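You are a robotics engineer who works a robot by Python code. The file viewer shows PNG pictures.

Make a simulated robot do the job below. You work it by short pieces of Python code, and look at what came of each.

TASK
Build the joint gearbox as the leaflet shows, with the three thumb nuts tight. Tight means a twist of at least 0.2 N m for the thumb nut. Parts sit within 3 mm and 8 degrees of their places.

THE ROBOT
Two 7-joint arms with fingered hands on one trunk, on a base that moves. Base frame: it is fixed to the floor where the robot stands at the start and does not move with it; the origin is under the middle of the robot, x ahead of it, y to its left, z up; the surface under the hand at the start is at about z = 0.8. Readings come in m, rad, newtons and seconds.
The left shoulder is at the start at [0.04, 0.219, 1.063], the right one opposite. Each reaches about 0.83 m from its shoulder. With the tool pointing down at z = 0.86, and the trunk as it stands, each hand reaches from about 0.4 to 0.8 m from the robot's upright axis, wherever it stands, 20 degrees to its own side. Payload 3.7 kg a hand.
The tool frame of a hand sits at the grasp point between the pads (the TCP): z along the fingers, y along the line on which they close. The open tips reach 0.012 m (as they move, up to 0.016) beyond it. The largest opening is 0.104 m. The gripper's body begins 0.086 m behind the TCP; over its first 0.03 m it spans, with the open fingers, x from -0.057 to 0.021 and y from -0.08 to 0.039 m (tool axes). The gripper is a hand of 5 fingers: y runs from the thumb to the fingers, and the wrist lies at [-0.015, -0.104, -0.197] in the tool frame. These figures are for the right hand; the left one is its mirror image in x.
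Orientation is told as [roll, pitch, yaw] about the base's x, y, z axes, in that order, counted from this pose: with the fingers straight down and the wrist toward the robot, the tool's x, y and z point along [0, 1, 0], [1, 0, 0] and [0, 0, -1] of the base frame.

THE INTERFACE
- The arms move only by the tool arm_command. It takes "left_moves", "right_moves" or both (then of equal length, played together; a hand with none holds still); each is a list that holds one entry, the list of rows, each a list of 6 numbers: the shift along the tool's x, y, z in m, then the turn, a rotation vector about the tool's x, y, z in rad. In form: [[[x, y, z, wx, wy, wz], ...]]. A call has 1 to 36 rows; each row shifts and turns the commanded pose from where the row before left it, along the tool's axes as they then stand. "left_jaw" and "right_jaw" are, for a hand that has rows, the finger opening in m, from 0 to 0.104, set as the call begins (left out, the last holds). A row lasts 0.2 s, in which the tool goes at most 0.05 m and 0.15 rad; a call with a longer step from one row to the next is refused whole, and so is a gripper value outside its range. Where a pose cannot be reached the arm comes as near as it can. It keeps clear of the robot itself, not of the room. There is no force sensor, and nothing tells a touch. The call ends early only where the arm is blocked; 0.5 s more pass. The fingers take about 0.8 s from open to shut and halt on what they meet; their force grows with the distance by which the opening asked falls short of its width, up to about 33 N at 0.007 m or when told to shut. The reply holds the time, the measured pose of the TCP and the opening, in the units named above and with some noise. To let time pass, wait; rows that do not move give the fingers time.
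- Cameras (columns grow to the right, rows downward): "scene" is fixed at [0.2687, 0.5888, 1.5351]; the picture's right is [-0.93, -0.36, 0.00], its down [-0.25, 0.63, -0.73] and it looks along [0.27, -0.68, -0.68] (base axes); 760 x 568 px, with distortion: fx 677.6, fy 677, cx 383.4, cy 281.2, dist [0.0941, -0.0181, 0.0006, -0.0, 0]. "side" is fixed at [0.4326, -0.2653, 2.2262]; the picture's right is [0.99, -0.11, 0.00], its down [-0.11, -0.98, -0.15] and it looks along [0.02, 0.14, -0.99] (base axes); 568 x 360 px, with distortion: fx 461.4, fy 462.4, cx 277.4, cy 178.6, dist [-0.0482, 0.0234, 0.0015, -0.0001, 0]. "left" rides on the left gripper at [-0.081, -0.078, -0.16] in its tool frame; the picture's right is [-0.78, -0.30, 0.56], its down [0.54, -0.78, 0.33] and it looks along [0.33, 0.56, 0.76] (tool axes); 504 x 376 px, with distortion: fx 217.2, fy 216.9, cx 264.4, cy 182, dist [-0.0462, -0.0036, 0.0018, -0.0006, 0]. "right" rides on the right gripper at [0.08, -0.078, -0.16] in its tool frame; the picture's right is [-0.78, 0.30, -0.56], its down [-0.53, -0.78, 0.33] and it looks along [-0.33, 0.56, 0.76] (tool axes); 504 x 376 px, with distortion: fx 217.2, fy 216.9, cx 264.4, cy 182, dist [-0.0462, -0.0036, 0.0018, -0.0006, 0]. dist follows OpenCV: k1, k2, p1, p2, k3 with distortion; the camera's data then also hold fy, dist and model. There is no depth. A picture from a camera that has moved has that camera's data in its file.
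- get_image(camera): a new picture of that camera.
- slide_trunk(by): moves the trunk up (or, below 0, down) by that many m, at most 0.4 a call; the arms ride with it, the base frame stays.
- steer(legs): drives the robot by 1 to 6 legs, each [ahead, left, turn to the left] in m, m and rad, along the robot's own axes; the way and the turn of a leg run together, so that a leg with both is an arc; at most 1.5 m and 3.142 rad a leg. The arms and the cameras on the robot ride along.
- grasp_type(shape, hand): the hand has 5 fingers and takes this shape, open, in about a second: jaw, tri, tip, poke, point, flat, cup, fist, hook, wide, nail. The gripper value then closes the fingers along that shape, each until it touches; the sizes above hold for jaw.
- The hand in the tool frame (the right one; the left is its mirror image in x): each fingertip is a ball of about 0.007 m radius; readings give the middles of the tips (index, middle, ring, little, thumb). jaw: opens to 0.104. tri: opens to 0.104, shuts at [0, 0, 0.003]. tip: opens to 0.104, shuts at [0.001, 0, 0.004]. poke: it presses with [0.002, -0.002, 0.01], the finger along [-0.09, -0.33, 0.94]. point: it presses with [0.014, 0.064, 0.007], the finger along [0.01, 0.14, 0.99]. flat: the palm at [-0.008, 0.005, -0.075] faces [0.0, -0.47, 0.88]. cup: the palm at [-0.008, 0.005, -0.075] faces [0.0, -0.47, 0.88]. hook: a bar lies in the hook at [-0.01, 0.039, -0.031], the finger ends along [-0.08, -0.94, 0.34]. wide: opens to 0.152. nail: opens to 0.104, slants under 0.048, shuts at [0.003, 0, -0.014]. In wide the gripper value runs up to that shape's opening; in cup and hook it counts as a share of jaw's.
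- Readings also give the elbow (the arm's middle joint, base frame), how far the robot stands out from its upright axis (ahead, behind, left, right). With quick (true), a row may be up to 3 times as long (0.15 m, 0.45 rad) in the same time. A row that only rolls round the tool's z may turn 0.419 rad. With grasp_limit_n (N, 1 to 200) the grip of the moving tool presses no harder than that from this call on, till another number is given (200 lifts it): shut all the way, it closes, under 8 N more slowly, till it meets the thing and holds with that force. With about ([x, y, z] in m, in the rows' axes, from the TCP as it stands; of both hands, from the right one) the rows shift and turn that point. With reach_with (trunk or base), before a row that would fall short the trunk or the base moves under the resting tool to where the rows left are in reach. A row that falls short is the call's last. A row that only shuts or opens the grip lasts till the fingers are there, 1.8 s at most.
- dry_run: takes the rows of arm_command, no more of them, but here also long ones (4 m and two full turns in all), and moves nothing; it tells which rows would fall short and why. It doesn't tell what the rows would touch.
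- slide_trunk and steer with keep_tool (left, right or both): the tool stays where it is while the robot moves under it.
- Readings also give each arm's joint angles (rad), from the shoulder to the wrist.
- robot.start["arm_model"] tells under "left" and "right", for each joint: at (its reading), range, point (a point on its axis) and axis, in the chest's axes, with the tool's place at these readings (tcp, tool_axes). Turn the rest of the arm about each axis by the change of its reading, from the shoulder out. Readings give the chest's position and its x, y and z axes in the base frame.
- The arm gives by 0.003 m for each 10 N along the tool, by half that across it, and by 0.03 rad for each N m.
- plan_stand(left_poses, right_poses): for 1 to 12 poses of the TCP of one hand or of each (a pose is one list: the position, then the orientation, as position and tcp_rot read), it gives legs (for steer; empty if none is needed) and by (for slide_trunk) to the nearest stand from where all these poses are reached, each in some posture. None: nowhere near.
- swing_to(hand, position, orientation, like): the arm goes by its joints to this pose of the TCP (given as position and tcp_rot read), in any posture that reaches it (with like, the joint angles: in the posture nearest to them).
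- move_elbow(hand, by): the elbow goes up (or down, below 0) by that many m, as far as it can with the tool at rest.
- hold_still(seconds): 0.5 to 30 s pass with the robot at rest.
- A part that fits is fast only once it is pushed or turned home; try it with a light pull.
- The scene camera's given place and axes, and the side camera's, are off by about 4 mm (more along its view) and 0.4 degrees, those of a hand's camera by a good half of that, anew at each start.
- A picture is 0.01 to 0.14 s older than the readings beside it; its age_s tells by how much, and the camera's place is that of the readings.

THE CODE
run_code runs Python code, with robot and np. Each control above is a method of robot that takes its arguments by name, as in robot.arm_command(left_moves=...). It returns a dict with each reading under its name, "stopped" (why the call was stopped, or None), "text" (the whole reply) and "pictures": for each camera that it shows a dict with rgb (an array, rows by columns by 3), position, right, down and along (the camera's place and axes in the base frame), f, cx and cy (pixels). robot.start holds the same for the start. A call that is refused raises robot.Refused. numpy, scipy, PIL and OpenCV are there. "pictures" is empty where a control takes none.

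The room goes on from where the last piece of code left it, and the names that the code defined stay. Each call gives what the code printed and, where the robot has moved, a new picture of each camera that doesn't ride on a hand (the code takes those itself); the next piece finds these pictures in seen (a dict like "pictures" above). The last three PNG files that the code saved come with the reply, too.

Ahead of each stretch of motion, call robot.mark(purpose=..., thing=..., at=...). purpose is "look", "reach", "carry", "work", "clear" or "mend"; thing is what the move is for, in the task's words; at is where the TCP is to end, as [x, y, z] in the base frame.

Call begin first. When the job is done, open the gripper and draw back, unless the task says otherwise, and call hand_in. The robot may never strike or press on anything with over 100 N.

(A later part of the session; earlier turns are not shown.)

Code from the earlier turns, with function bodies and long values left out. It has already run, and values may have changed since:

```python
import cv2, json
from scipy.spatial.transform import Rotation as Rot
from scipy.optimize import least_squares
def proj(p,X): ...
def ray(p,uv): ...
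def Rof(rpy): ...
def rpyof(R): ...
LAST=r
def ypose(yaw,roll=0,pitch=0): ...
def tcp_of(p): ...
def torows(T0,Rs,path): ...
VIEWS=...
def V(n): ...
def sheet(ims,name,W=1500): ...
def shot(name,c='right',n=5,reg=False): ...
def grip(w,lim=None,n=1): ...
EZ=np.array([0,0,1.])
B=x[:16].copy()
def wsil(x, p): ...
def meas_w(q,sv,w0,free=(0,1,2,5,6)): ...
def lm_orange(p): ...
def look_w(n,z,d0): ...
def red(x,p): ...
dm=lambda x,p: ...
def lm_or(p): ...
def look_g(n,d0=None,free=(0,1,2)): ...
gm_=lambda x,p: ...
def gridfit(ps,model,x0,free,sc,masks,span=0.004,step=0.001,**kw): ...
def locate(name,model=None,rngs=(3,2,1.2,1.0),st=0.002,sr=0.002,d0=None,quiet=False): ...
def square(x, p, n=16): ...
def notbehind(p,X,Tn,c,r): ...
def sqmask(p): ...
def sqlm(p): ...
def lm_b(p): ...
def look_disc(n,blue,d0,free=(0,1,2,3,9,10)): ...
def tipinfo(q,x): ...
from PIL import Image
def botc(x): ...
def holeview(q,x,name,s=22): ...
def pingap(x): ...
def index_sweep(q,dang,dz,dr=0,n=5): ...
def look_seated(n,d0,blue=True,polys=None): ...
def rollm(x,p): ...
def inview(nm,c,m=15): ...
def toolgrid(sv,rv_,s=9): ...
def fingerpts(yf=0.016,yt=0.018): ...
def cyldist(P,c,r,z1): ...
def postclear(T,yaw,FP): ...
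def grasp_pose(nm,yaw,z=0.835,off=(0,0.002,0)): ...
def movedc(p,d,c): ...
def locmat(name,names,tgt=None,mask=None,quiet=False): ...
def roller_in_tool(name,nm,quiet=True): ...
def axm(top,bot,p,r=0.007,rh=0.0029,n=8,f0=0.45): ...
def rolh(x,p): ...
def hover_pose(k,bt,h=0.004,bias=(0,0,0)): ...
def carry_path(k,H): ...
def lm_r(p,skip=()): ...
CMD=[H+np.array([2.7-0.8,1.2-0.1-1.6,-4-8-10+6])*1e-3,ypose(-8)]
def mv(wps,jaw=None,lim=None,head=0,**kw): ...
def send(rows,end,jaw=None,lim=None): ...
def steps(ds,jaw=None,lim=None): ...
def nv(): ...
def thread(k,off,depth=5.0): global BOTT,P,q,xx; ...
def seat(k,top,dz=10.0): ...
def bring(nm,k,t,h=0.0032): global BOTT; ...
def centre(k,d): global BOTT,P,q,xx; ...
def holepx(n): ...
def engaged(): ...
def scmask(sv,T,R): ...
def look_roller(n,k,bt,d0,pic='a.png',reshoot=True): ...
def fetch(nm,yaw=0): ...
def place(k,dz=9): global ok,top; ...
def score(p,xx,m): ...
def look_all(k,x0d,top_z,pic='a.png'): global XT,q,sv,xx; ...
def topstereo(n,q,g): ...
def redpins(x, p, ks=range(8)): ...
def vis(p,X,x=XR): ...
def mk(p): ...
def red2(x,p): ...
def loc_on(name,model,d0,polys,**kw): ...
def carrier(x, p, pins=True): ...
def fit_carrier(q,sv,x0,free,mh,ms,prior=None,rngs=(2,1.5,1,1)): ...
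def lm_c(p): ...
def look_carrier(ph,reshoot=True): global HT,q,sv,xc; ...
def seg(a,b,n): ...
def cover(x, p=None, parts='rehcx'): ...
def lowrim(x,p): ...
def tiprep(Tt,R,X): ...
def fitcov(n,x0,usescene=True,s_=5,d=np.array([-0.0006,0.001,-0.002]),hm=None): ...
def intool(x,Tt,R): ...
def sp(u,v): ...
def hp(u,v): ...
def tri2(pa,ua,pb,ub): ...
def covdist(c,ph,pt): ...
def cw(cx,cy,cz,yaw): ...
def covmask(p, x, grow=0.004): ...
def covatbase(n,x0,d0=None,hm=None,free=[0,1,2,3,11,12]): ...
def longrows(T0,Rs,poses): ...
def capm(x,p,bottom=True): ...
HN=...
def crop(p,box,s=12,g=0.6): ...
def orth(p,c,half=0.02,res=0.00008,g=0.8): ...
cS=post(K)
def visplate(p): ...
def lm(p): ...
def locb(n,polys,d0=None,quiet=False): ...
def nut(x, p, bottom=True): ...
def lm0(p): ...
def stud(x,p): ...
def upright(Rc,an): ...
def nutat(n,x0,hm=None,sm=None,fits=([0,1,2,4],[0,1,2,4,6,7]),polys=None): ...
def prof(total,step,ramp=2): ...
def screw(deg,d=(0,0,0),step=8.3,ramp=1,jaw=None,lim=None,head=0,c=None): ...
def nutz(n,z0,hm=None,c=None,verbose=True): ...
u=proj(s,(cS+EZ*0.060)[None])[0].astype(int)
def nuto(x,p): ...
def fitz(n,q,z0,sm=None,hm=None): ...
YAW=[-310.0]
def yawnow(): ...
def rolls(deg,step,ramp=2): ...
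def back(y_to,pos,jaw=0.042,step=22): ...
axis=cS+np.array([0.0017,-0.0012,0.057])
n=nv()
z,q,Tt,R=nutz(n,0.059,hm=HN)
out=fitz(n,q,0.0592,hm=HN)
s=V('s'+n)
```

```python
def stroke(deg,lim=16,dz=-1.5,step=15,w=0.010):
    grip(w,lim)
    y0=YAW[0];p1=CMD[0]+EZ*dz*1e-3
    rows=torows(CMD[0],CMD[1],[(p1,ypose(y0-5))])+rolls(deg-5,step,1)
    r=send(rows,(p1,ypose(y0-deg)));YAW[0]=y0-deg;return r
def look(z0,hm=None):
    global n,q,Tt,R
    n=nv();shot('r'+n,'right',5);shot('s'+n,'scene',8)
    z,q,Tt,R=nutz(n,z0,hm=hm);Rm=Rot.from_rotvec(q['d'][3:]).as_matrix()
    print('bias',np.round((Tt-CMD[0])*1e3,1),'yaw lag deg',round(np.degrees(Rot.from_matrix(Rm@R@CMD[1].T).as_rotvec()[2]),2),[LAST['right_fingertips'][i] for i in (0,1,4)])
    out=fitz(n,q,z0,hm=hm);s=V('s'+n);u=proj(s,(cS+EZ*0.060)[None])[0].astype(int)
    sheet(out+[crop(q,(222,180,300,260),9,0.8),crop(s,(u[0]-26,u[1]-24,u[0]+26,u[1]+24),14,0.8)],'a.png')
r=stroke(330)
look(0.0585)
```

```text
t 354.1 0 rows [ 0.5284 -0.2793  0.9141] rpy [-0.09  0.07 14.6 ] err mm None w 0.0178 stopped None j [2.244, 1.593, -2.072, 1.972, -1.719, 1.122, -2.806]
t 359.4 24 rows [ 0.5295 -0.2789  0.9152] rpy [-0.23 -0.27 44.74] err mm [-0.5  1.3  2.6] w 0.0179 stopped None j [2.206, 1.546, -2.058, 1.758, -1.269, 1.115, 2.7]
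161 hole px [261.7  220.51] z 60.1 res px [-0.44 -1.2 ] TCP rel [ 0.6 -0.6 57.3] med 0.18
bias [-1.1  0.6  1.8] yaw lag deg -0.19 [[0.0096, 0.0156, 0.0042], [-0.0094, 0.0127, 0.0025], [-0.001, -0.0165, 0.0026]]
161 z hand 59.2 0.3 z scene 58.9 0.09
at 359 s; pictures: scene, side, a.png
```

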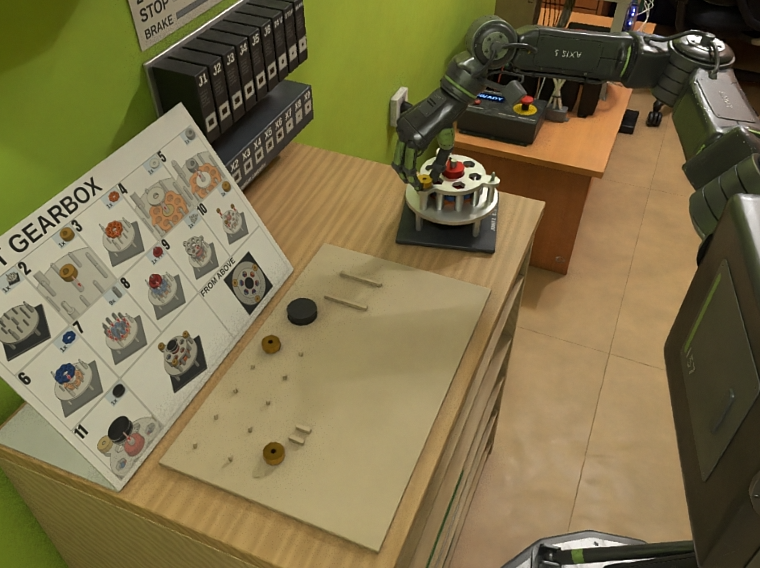

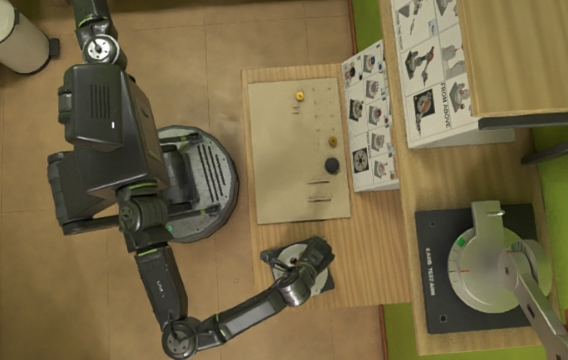

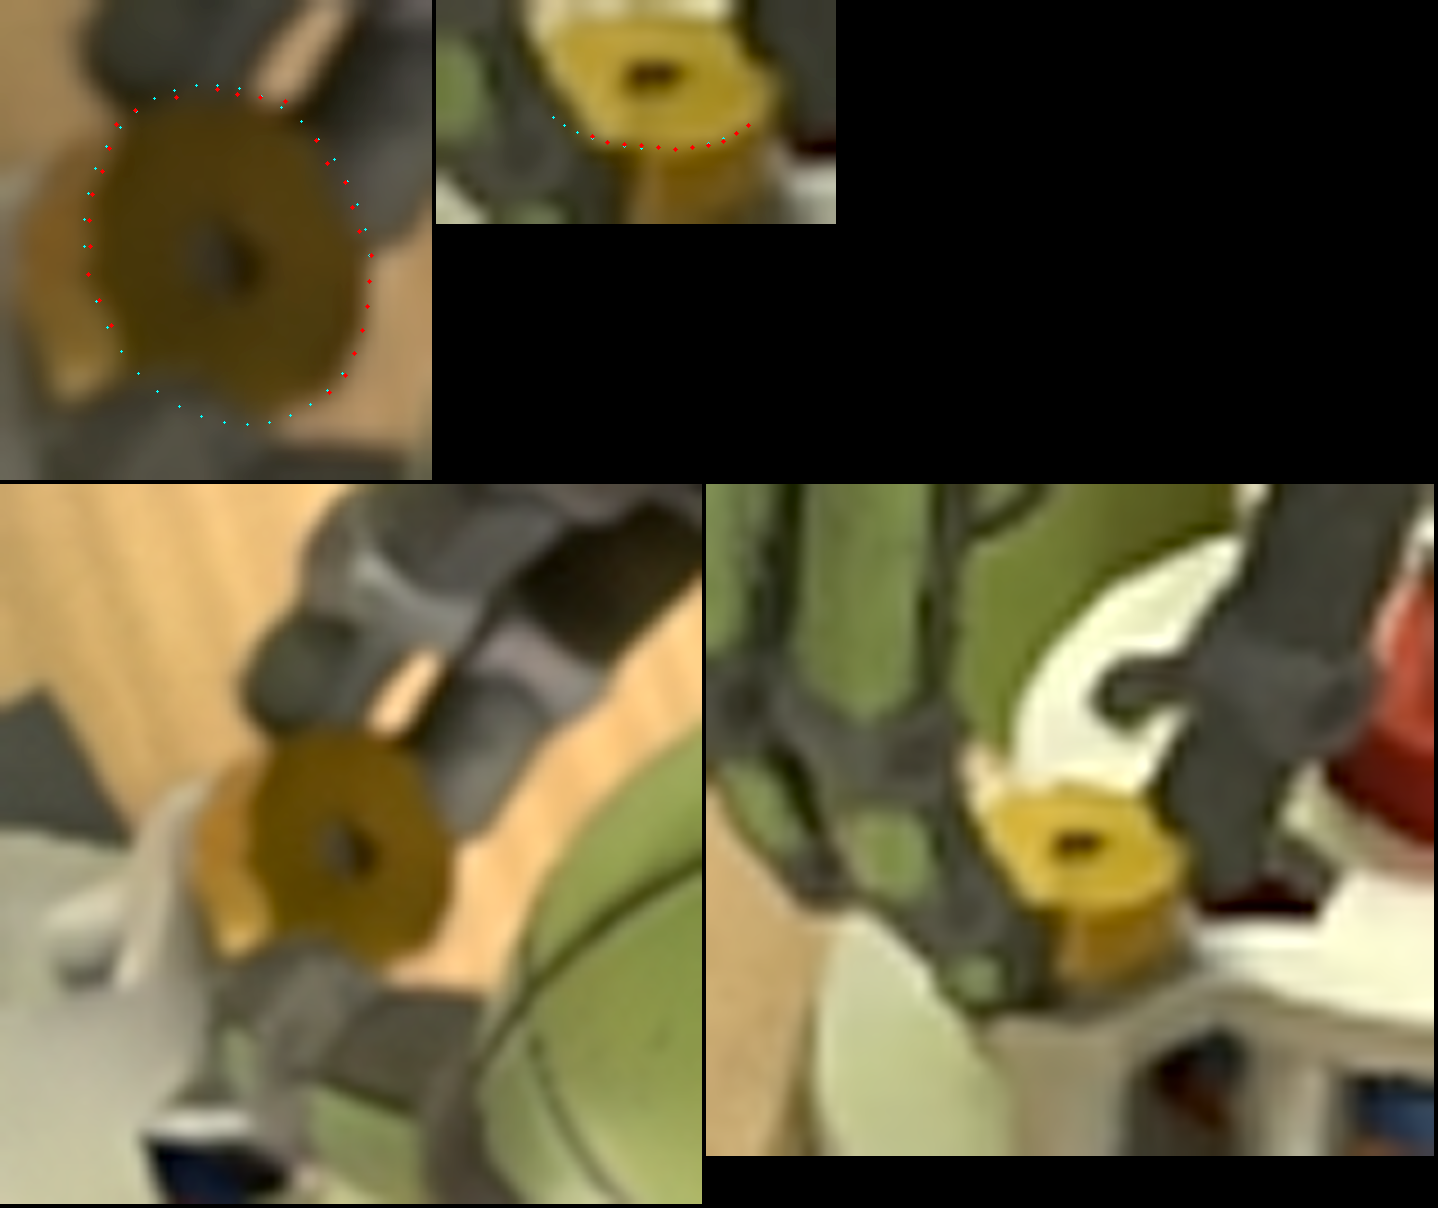

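```python
def unwind(deg,jaw=0.042,step=23):
    y=YAW[0]+deg;rows=[[0.]*6]+[[0,0,0,0,0,-k[5]] for k in rolls(deg,step,1)]
    r=send(rows,(CMD[0],ypose(y)),jaw);YAW[0]=y;return r
def turn(deg,lim=16,step=20,w=0.010):
    grip(w,lim);y=YAW[0]-deg
    r=send(rolls(deg,step,1),(CMD[0],ypose(y)));YAW[0]=y;return r
unwind(330);turn(330)
look(0.058)
```

```text
t 364.7 17 rows [ 0.5293 -0.2794  0.9138] rpy [ 0.11 -0.03 14.6 ] err mm [-0.7  0.8  1.2] w 0.0427 stopped None j [2.229, 1.592, -2.049, 1.965, -1.709, 1.124, -2.813]
t 366.0 0 rows [ 0.529  -0.2804  0.9154] rpy [ 0.14 -0.05 14.55] err mm None w 0.0204 stopped None j [2.229, 1.593, -2.049, 1.967, -1.709, 1.126, -2.813]
t 370.0 18 rows [ 0.53   -0.2789  0.9128] rpy [-0.08  0.03 44.77] err mm [-0.   1.3  0.2] w 0.0204 stopped None j [2.271, 1.543, -2.126, 1.754, -1.264, 1.117, 2.697]
162 hole px [253.54 224.81] z 43.2 res px [-0.92 -2.55] TCP rel [ 0.  -0.8 56.3] med 0.19
bias [-1.7  0.4  0.8] yaw lag deg 0.05 [[0.0078, 0.015, 0.0034], [-0.0091, 0.0147, 0.0024], [-0.0013, -0.0159, 0.002]]
162 z hand 58.4 0.19 z scene 57.5 0.07
at 370 s; pictures: scene, side, a.png
```

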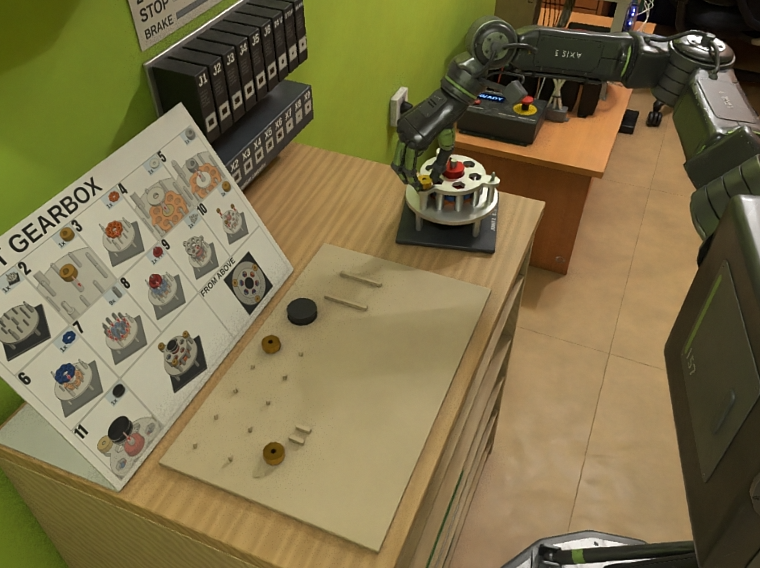

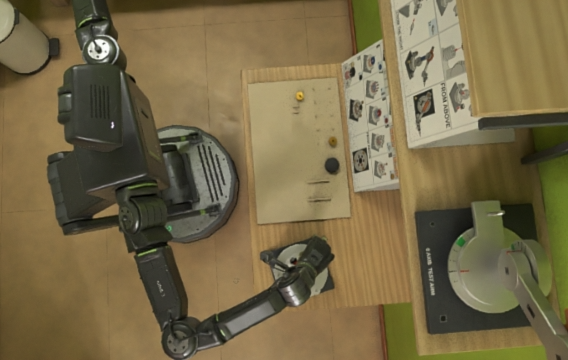

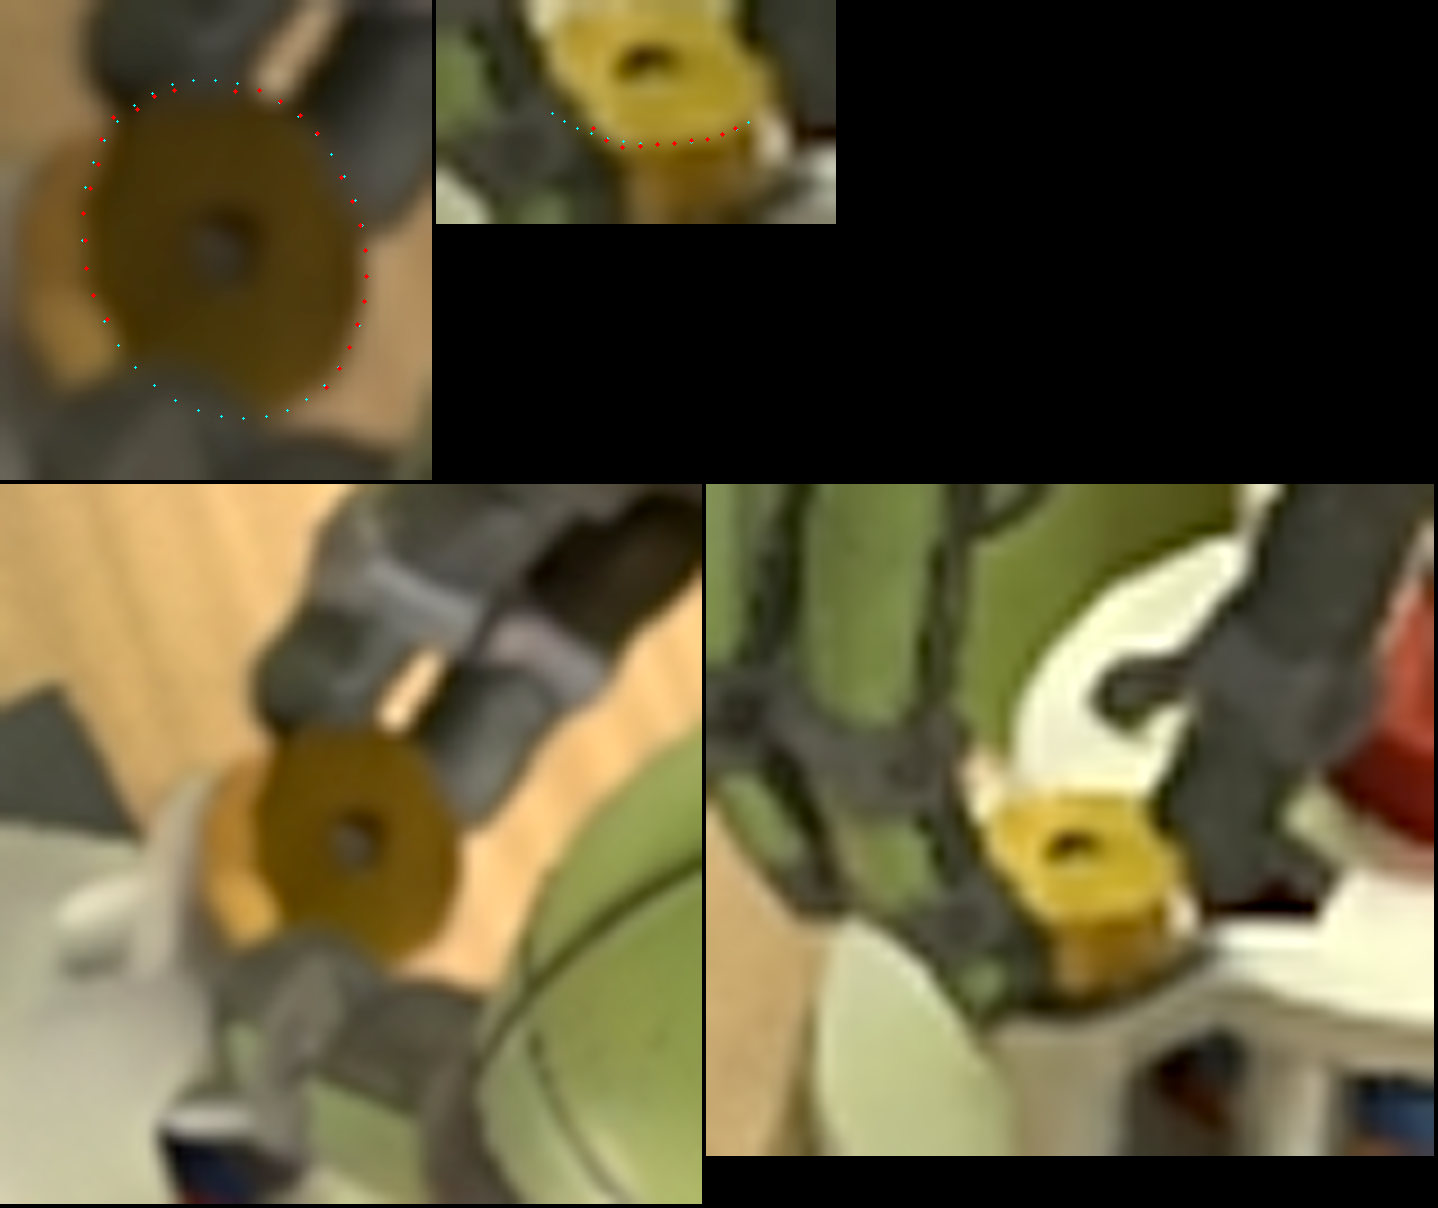

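```python
unwind(330);turn(330)
look(0.057)
```

```text
t 374.8 17 rows [ 0.5276 -0.2789  0.9141] rpy [-0.17 -0.04 14.97] err mm [-2.4  1.3  1.5] w 0.0428 stopped None j [2.281, 1.59, -2.093, 1.965, -1.705, 1.133, -2.82]
t 376.1 0 rows [ 0.529  -0.2793  0.9151] rpy [-0.   -0.03 14.74] err mm None w 0.0193 stopped None j [2.281, 1.592, -2.093, 1.965, -1.707, 1.134, -2.817]
t 380.3 18 rows [ 0.5285 -0.2791  0.9131] rpy [-0.23 -0.02 44.75] err mm [-1.5  1.1  0.5] w 0.0184 stopped None j [2.272, 1.546, -2.128, 1.758, -1.267, 1.115, 2.7]
163 hole px [252.82 224.78] z 43.1 res px [-0.67 -1.87] TCP rel [-0.1 -0.2 57. ] med 0.2
bias [-1.8  1.   1.5] yaw lag deg -0.22 [[0.008, 0.0138, 0.0037], [-0.0093, 0.0151, 0.0046], [-0.0003, -0.0175, 0.0014]]
163 z hand 57.7 0.28 z scene 56.4 0.2
at 380 s; pictures: scene, side, a.png
```

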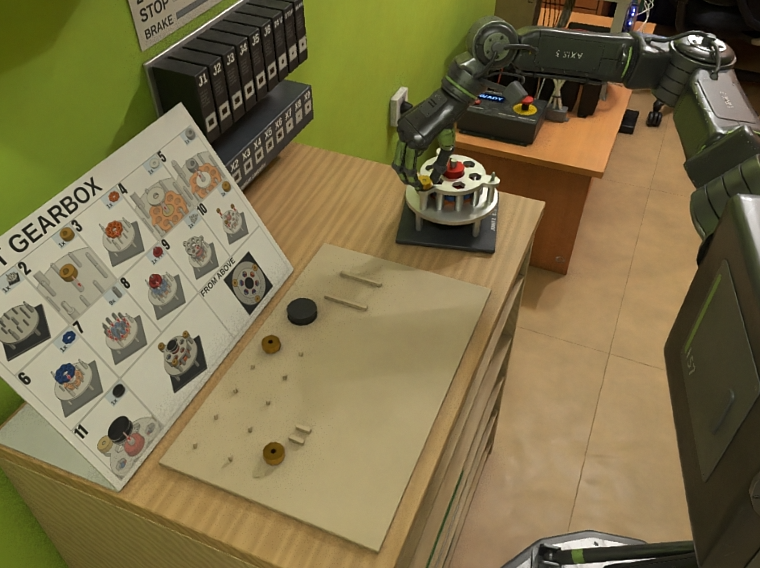

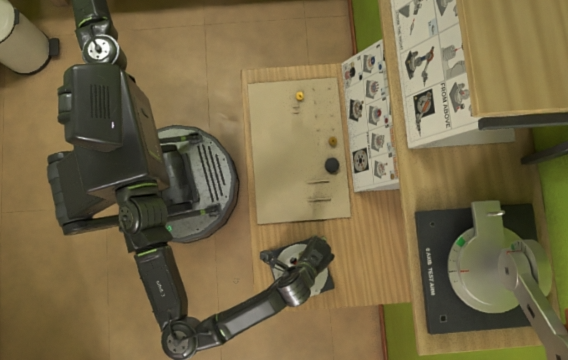

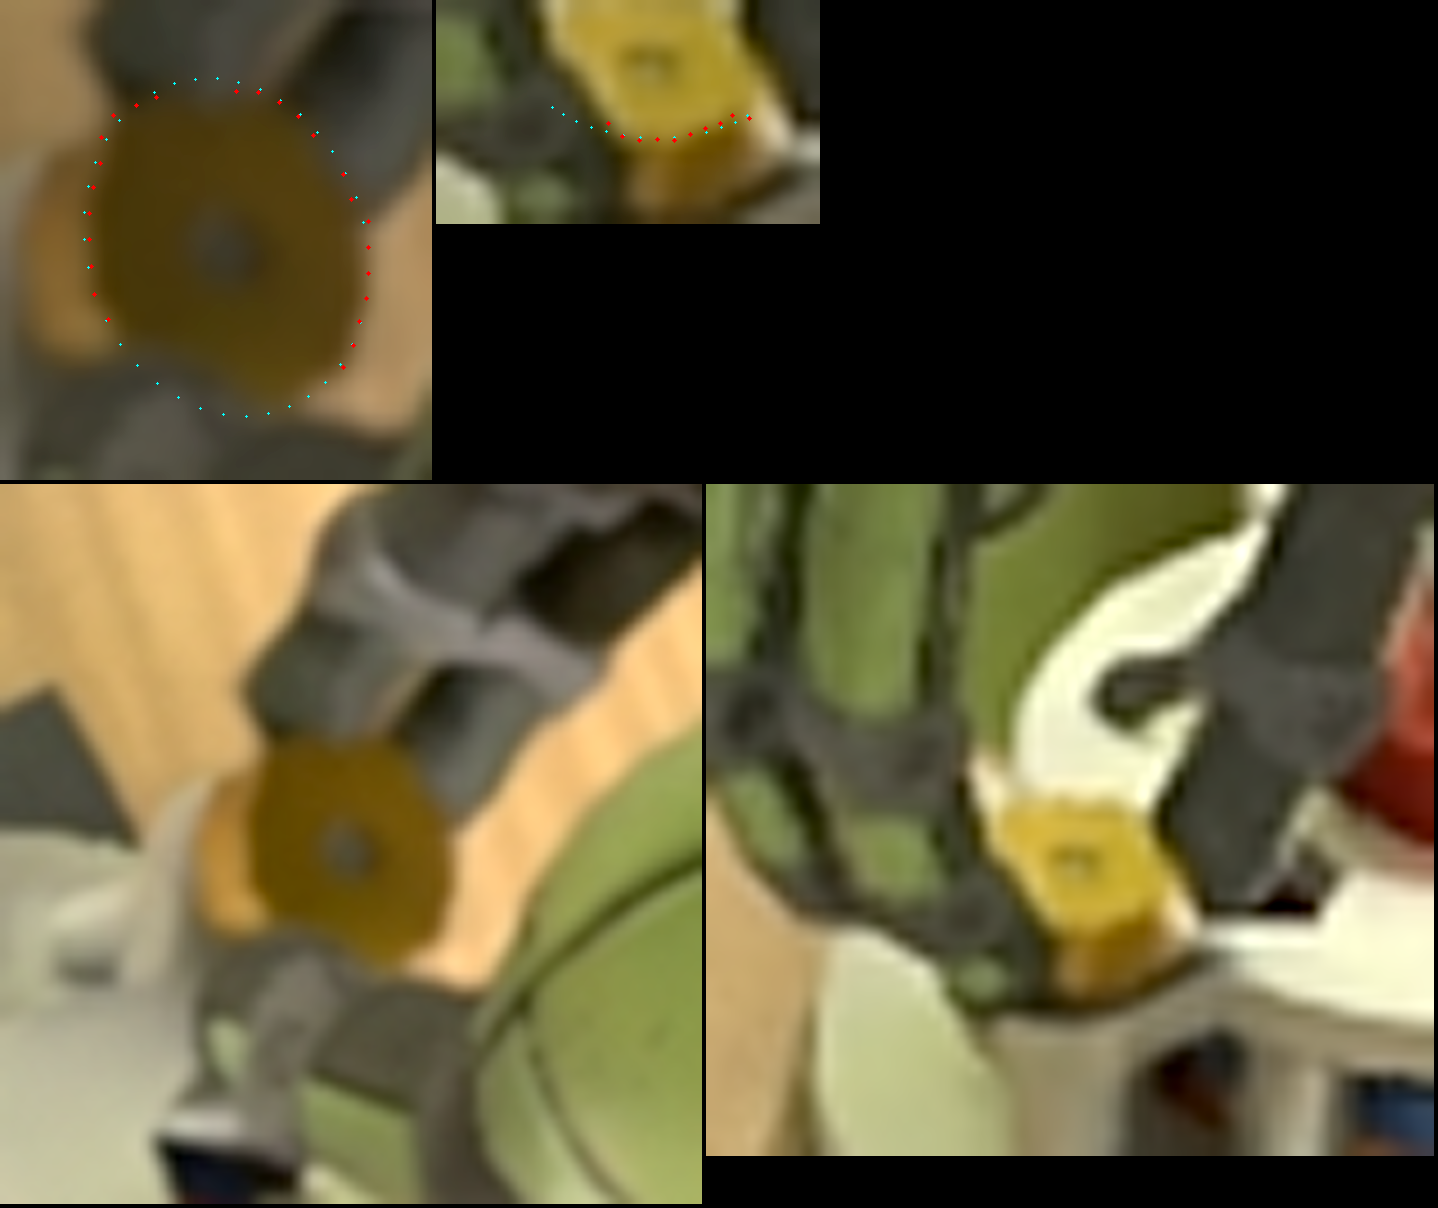

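```python
def unwind(deg,jaw=0.042,step=23,dz=0):
    y=YAW[0]+deg;p1=CMD[0]+EZ*dz*1e-3;rows=[[0.]*6]
    if dz: rows+=[[0,0,0,0,0,-k[5]] for k in rolls(deg-8,step,1)]+[[0,0,-dz*1e-3,0,0,-float(np.radians(8))]]
    else: rows+=[[0,0,0,0,0,-k[5]] for k in rolls(deg,step,1)]
    r=send(rows,(p1,ypose(y)),jaw);YAW[0]=y;return r
unwind(330,dz=-1);turn(170,lim=18,step=17)
look(0.0565)
```

```text
t 384.9 17 rows [ 0.5295 -0.2794  0.9129] rpy [-0.18  0.05 14.69] err mm [-0.6  0.8  1.3] w 0.0426 stopped None j [2.244, 1.59, -2.059, 1.965, -1.709, 1.131, -2.817]
t 386.2 0 rows [ 0.5289 -0.2798  0.9123] rpy [-0.11  0.1  14.51] err mm None w 0.0173 stopped None j [2.244, 1.59, -2.061, 1.965, -1.71, 1.131, -2.813]
t 388.9 11 rows [ 0.5273 -0.2765  0.913 ] rpy [   0.07   -0.15 -155.11] err mm [-2.7  3.7  1.4] w 0.0165 stopped None j [2.08, 0.815, -2.309, 1.257, -1.127, 2.011, 0.005]
164 hole px [262.   218.86] z 59.5 res px [0.04 0.11] TCP rel [ 0.   0.6 56. ] med 0.19
bias [-1.7  1.8  1.5] yaw lag deg -0.13 [[0.0091, 0.015, 0.004], [-0.0092, 0.0142, 0.0036], [-0.0007, -0.0165, 0.0021]]
164 z hand 56.8 0.37 z scene 56.1 0.09
at 389 s; pictures: scene, side, a.png
```

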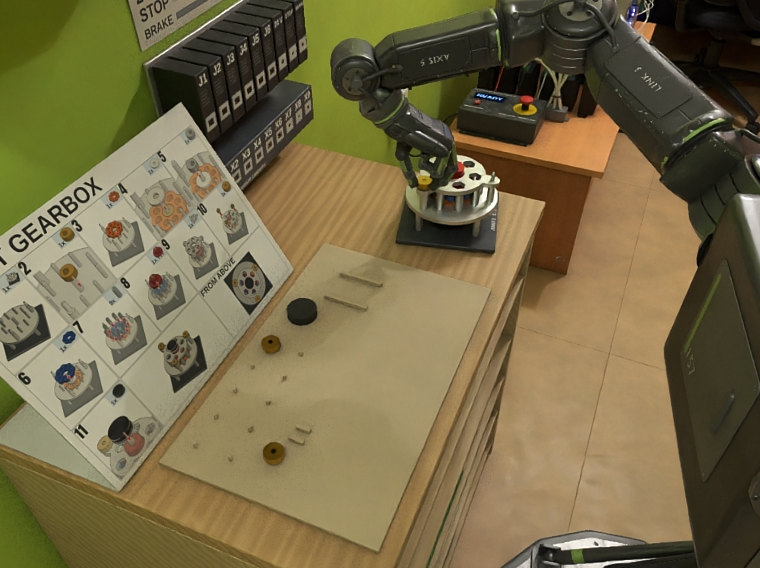

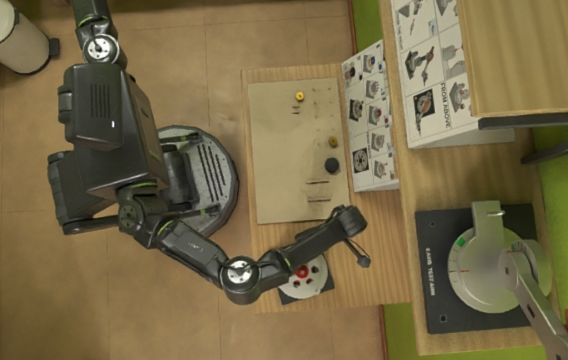

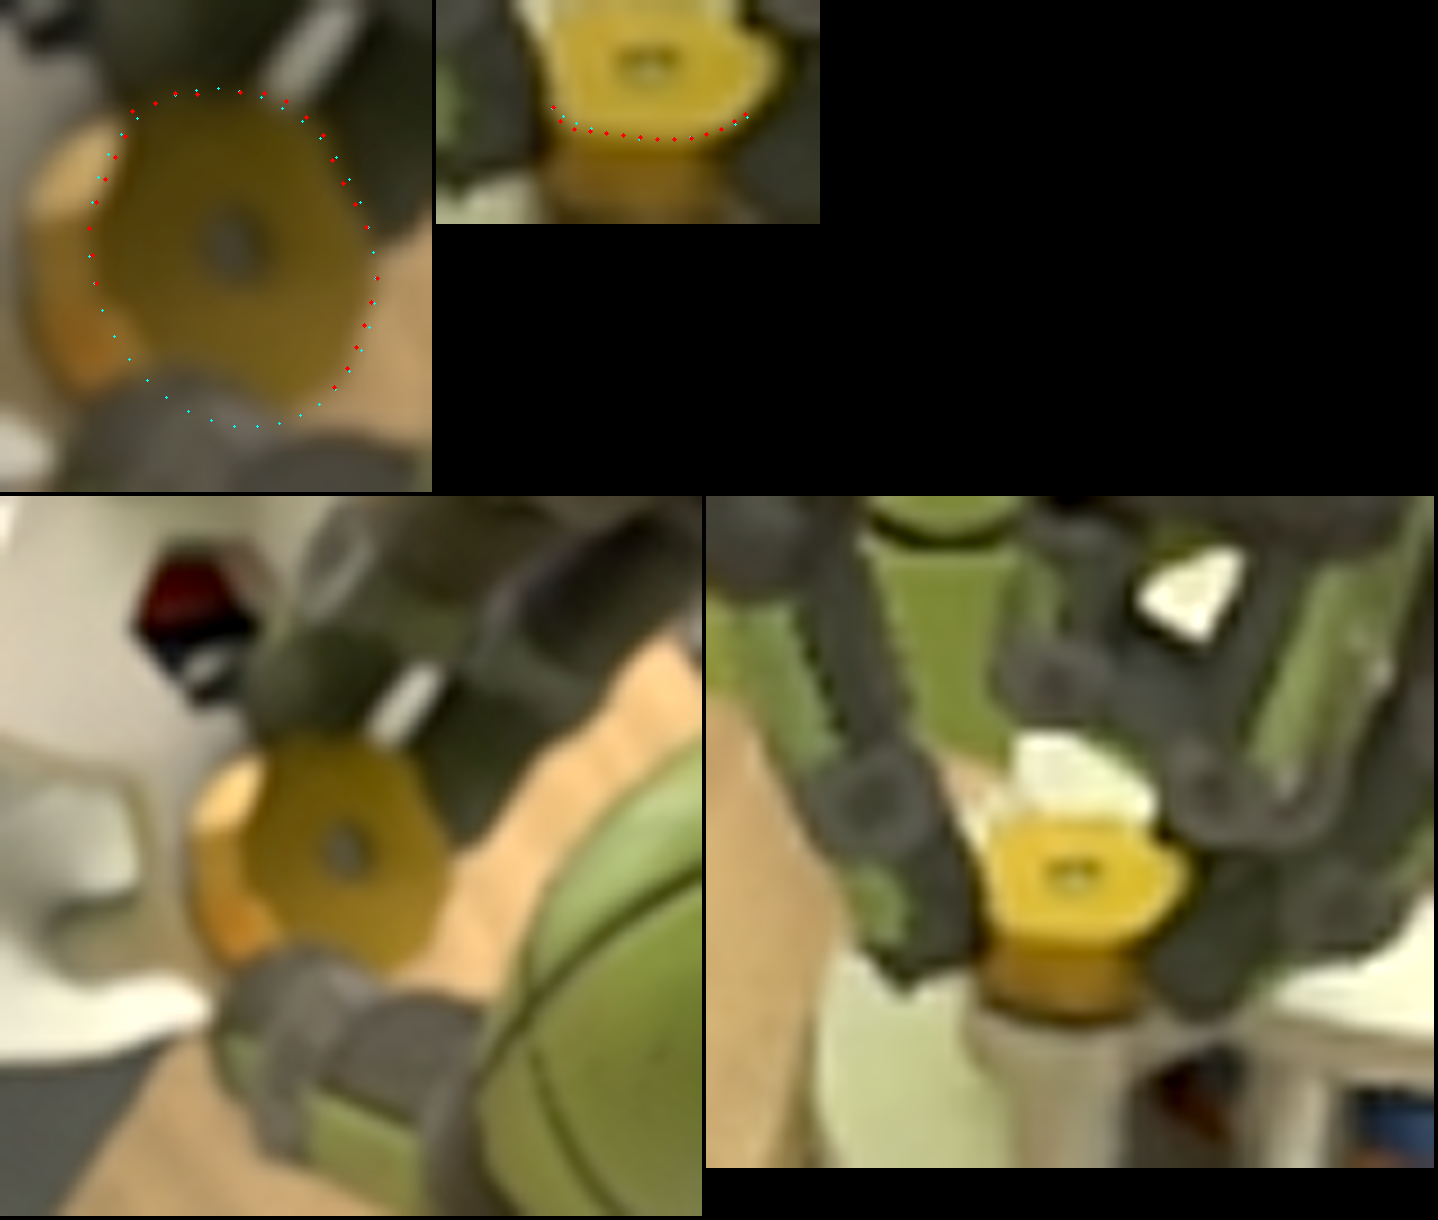

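```python
def more(deg,step=17,lim=None):
    y=YAW[0]-deg
    r=send(rolls(deg,step,1),(CMD[0],ypose(y)),None,lim);YAW[0]=y;return r
more(160)
look(0.056)
```

```text
t 391.7 11 rows [ 0.5295 -0.2787  0.9127] rpy [ 0.12  0.03 45.04] err mm [-0.5  1.5  1.1] w 0.0162 stopped None j [2.264, 1.539, -2.121, 1.751, -1.258, 1.117, 2.69]
165 hole px [268.19 225.32] z 65.3 res px [-2.69 -7.39] TCP rel [ 0.8 -0.4 55.6] med 0.2
bias [-0.9  0.8  1.1] yaw lag deg 0.16 [[0.009, 0.0132, 0.003], [-0.0092, 0.0142, 0.0036], [-0.0036, -0.0176, 0.0024]]
165 z hand 56.4 0.37 z scene 56.0 0.09
at 392 s; pictures: scene, side, a.png
```

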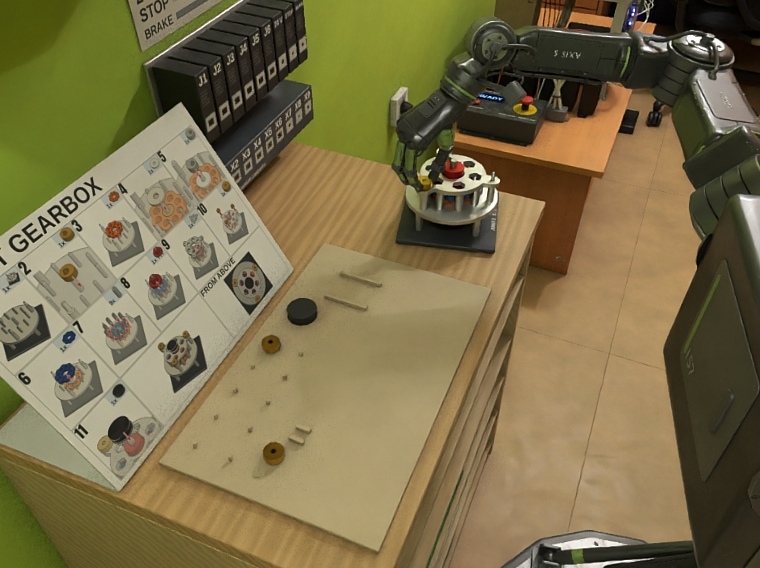

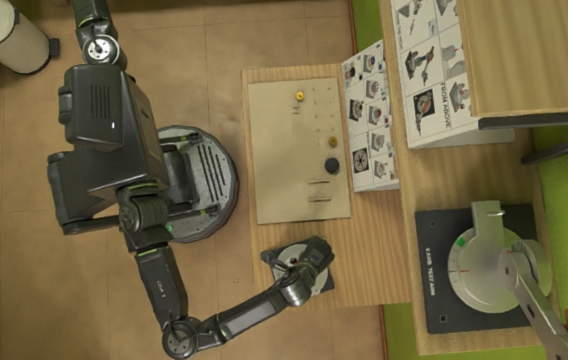

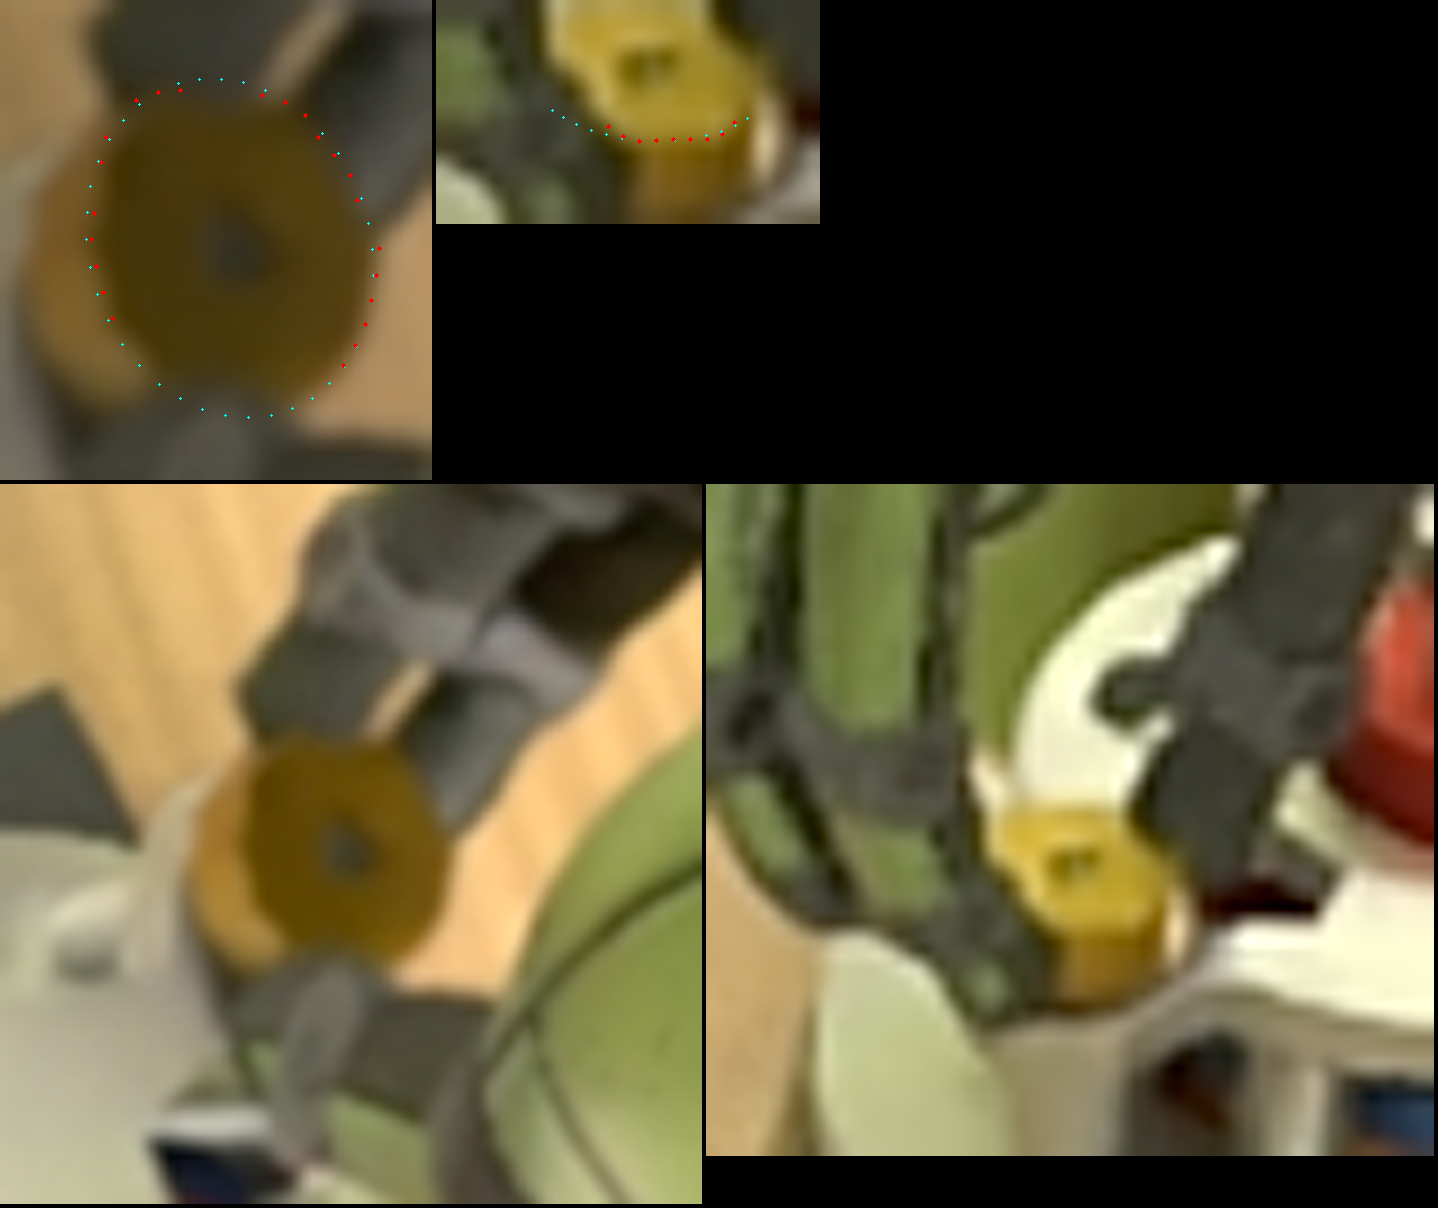

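```python
def relrot(na,nb,hm=None):
    """small turn of the hand camera between two pictures, from the far background (deg, base axes)"""
    pa,pb=V(na),V(nb)
    ga=cv2.cvtColor(pa['rgb'].astype(np.uint8),cv2.COLOR_RGB2GRAY);gb=cv2.cvtColor(pb['rgb'].astype(np.uint8),cv2.COLOR_RGB2GRAY)
    m=np.full(ga.shape,255,np.uint8);cv2.fillPoly(m,[np.array([(225,180),(290,125),(504,125),(504,376),(385,376),(320,300),(225,300)],np.int32)],0)
    pts=cv2.goodFeaturesToTrack(ga,400,0.01,6,mask=m)
    p2,st,_=cv2.calcOpticalFlowPyrLK(ga,gb,pts,None,winSize=(15,15),maxLevel=2)
    a=pts[st[:,0]==1,0].astype(float);b=p2[st[:,0]==1,0].astype(float)
    da=ray(pa,a);db=ray(pa,b)
    t=np.where(da[:,2]<-0.05,(0.806-pa['position'][2])/np.minimum(da[:,2],-0.05),9.)
    tw=np.where(da[:,0]>0.05,(0.82-pa['position'][0])/np.maximum(da[:,0],0.05),9.)
    X=pa['position']+da*np.minimum(t,tw)[:,None]
    far=(X[:,0]<0.36)|(X[:,1]<-0.47)|(X[:,1]>0.3);X[far]=pa['position']+da[far]*1.5
    nb_=np.linalg.norm(X[:,:2]-B[:2],axis=1)>0.16
    T,R=tcp_of(VIEWS[na][0])
    f=lambda d:(proj(movedc(pa,d,T),X[nb_])-b[nb_]).ravel()
    o=least_squares(f,np.zeros(6),x_scale=1e-3,loss='cauchy',f_scale=0.15)
    print('shift mm',np.round(o.x[:3]*1e3,2),'turn deg',np.round(np.degrees(o.x[3:]),3),'n',nb_.sum(),'med',round(np.median(np.abs(o.fun)),3))
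    return o.x
na='r'+n;print(LAST['right_joint angles'],LAST['right_tcp_rot'])
r=grip(0.042);print(LAST['right_joint angles'],LAST['right_tcp_rot'])
look(0.056,hm=HN)
d=relrot(na,'r'+n);print('twist N m',round(-d[5]/0.03,3))
for a_,b_ in (('r162','r163'),('r163','r165'),('r162','r165')): relrot(a_,b_)
```

```text
[2.264, 1.539, -2.121, 1.751, -1.258, 1.117, 2.69] [-0.001, 0.002, 0.789]
t 393.2 0 rows [ 0.5292 -0.2785  0.9144] rpy [-0.07  0.02 44.77] err mm None w 0.0432 stopped None j [2.264, 1.541, -2.121, 1.752, -1.264, 1.117, 2.7]
[2.264, 1.541, -2.121, 1.752, -1.264, 1.117, 2.7] [0.001, 0.002, 0.782]
166 hole px [264.87 211.84] z 67.8 res px [2.03 5.66] TCP rel [ 0.4 -0.3 56.6] med 0.19
bias [-1.3  0.9  2.1] yaw lag deg -0.23 [[0.0097, 0.028, 0.0041], [-0.0095, 0.0281, 0.004], [-0.0001, -0.0289, 0.0028]]
166 z hand 56.6 0.19 z scene 55.9 0.13
shift mm [-0.   -0.14  0.45] turn deg [ 0.028 -0.04  -0.432] n 251 med 0.069
twist N m 0.252
shift mm [0.34 0.16 0.36] turn deg [ 0.109 -0.15  -0.273] n 256 med 0.114
shift mm [ 0.63  0.09 -1.23] turn deg [-0.009  0.263  0.363] n 264 med 0.077
shift mm [ 0.67  0.43 -0.9 ] turn deg [0.081 0.095 0.046] n 256 med 0.135
at 393 s; pictures: scene, side, a.png
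```

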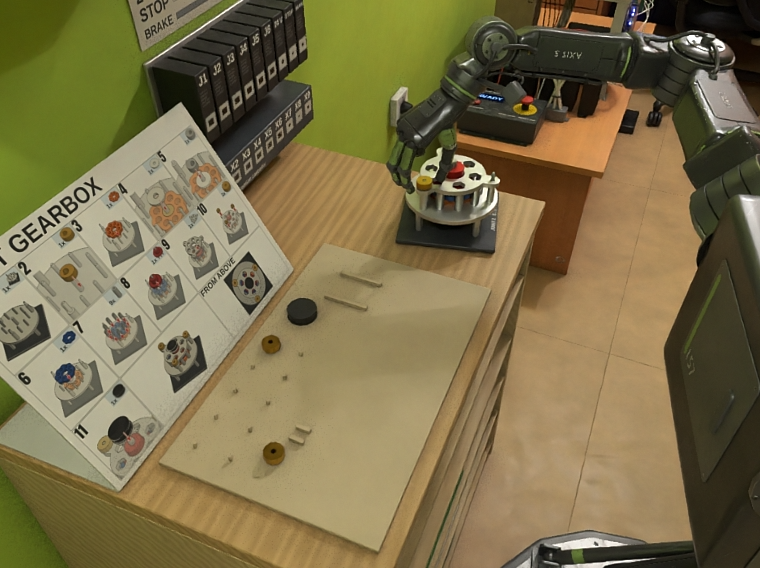

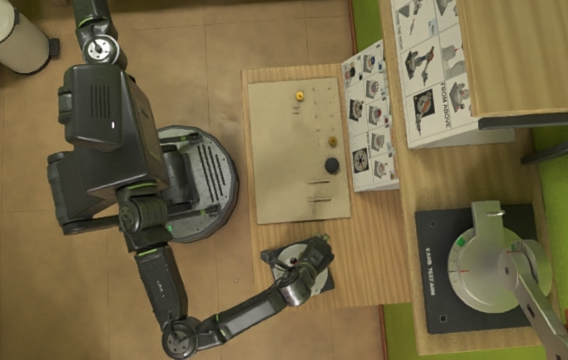

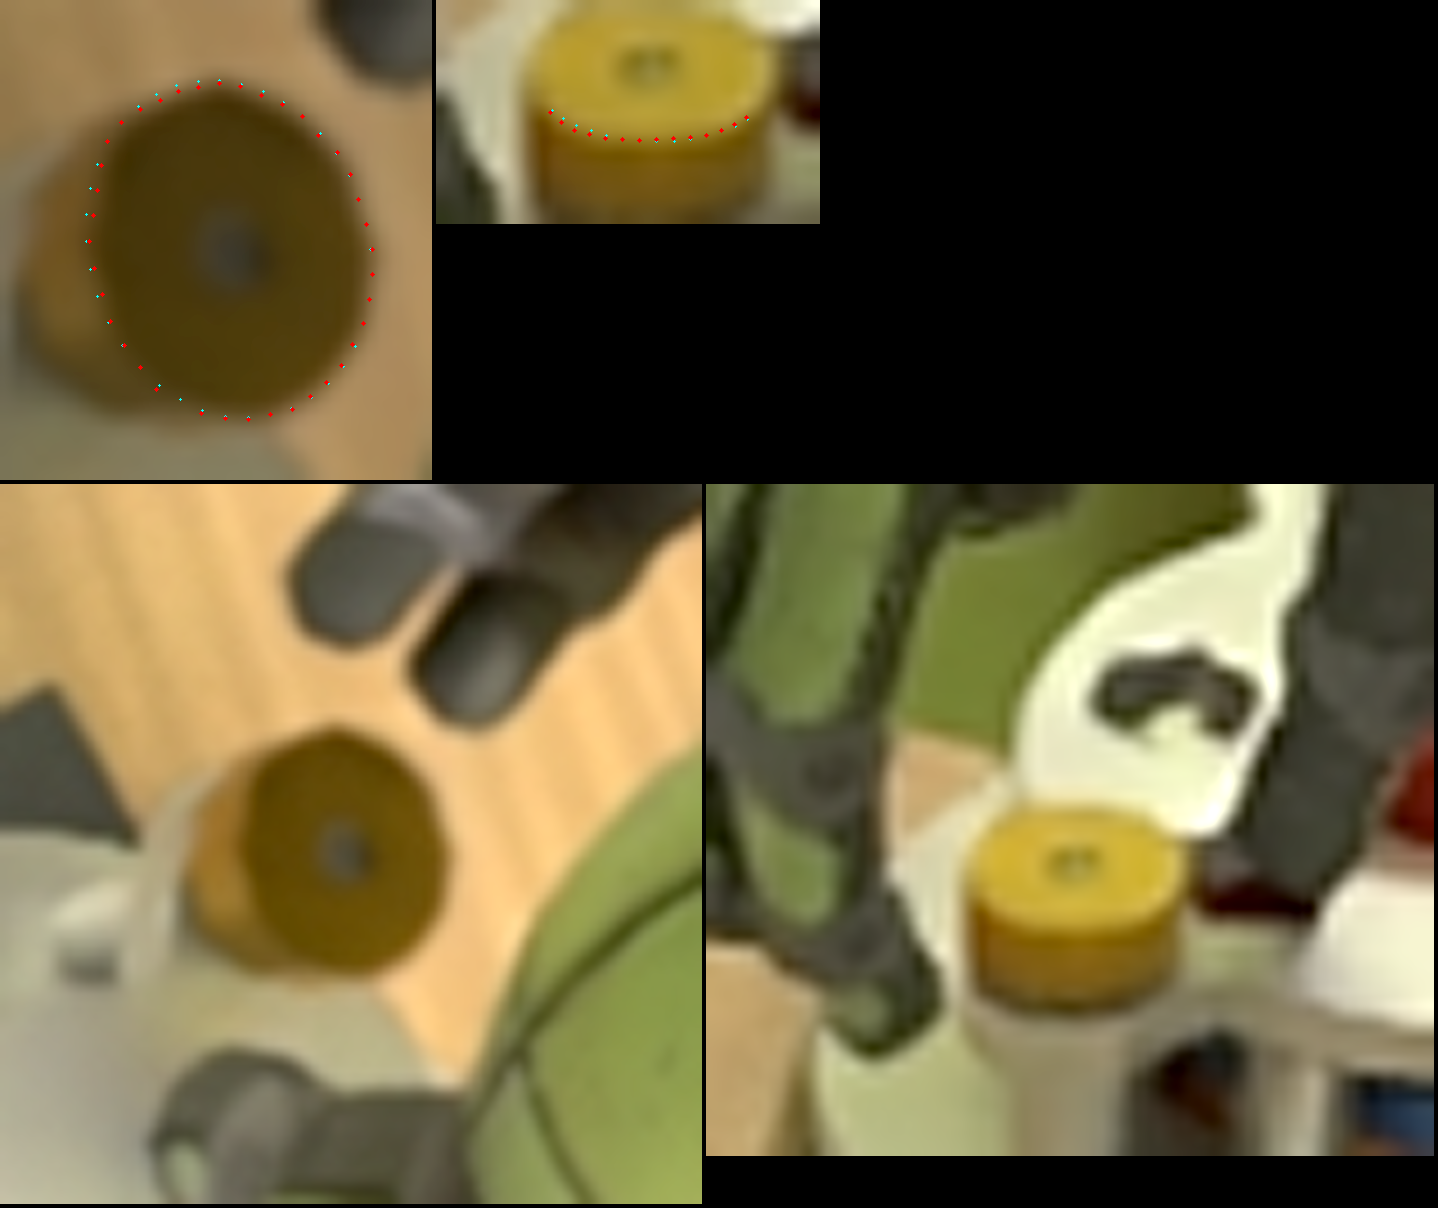

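```python
y=YAW[0]+45
r=send([[0,0,0,0,0,-k[5]] for k in rolls(45,23,1)],(CMD[0],ypose(y)));YAW[0]=y
turn(45,lim=30,step=12,w=0.0)
look(0.056);na='r'+n;print(LAST['right_joint angles'])
r=grip(0.042);print(LAST['right_joint angles'])
n2=nv();shot('r'+n2,'right',5);shot('s'+n2,'scene',8)
d=relrot(na,'r'+n2);print('twist N m',round(-d[5]/0.03,3))
sheet([crop(V(k),(232,190,290,250),11,0.7) for k in ('r166',na,'r'+n2)],'b.png',W=1950)
```

```text
t 394.3 3 rows [ 0.5287 -0.2775  0.9131] rpy [ 0.12 -0.03 89.95] err mm [-1.3  2.7  1.5] w 0.0432 stopped None j [2.08, 1.293, -2.075, 1.363, -0.801, 1.457, 1.749]
t 396.0 0 rows [ 0.5282 -0.2777  0.9127] rpy [ 0.17  0.01 89.83] err mm None w 0.0184 stopped None j [2.08, 1.293, -2.077, 1.363, -0.803, 1.457, 1.751]
t 397.5 5 rows [ 0.5324 -0.2812  0.9112] rpy [ 0.21 -0.04 44.61] err mm [ 2.3 -1.  -0.4] w 0.0144 stopped None j [2.175, 1.539, -2.032, 1.745, -1.26, 1.115, 2.695]
167 hole px [267.02 224.04] z 67.4 res px [-2.48 -6.62] TCP rel [ 3.3 -1.  55.3] med 0.18
bias [1.6 0.2 0.8] yaw lag deg -0.32 [[0.0094, 0.0131, 0.0031], [-0.0059, 0.0118, 0.0031], [-0.0032, -0.0171, 0.0022]]
167 z hand 56.6 0.22 z scene 56.0 0.21
[2.175, 1.539, -2.032, 1.745, -1.26, 1.115, 2.695]
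t 399.0 0 rows [ 0.528  -0.2784  0.9124] rpy [ 0.22  0.1  44.87] err mm None w 0.0434 stopped None j [2.175, 1.541, -2.032, 1.749, -1.258, 1.121, 2.695]
[2.175, 1.541, -2.032, 1.749, -1.258, 1.121, 2.695]
shift mm [-3.13  0.73  0.3 ] turn deg [-0.035  0.139  0.249] n 235 med 0.073
twist N m -0.145
at 399 s; pictures: scene, side, a.png, b.png
```

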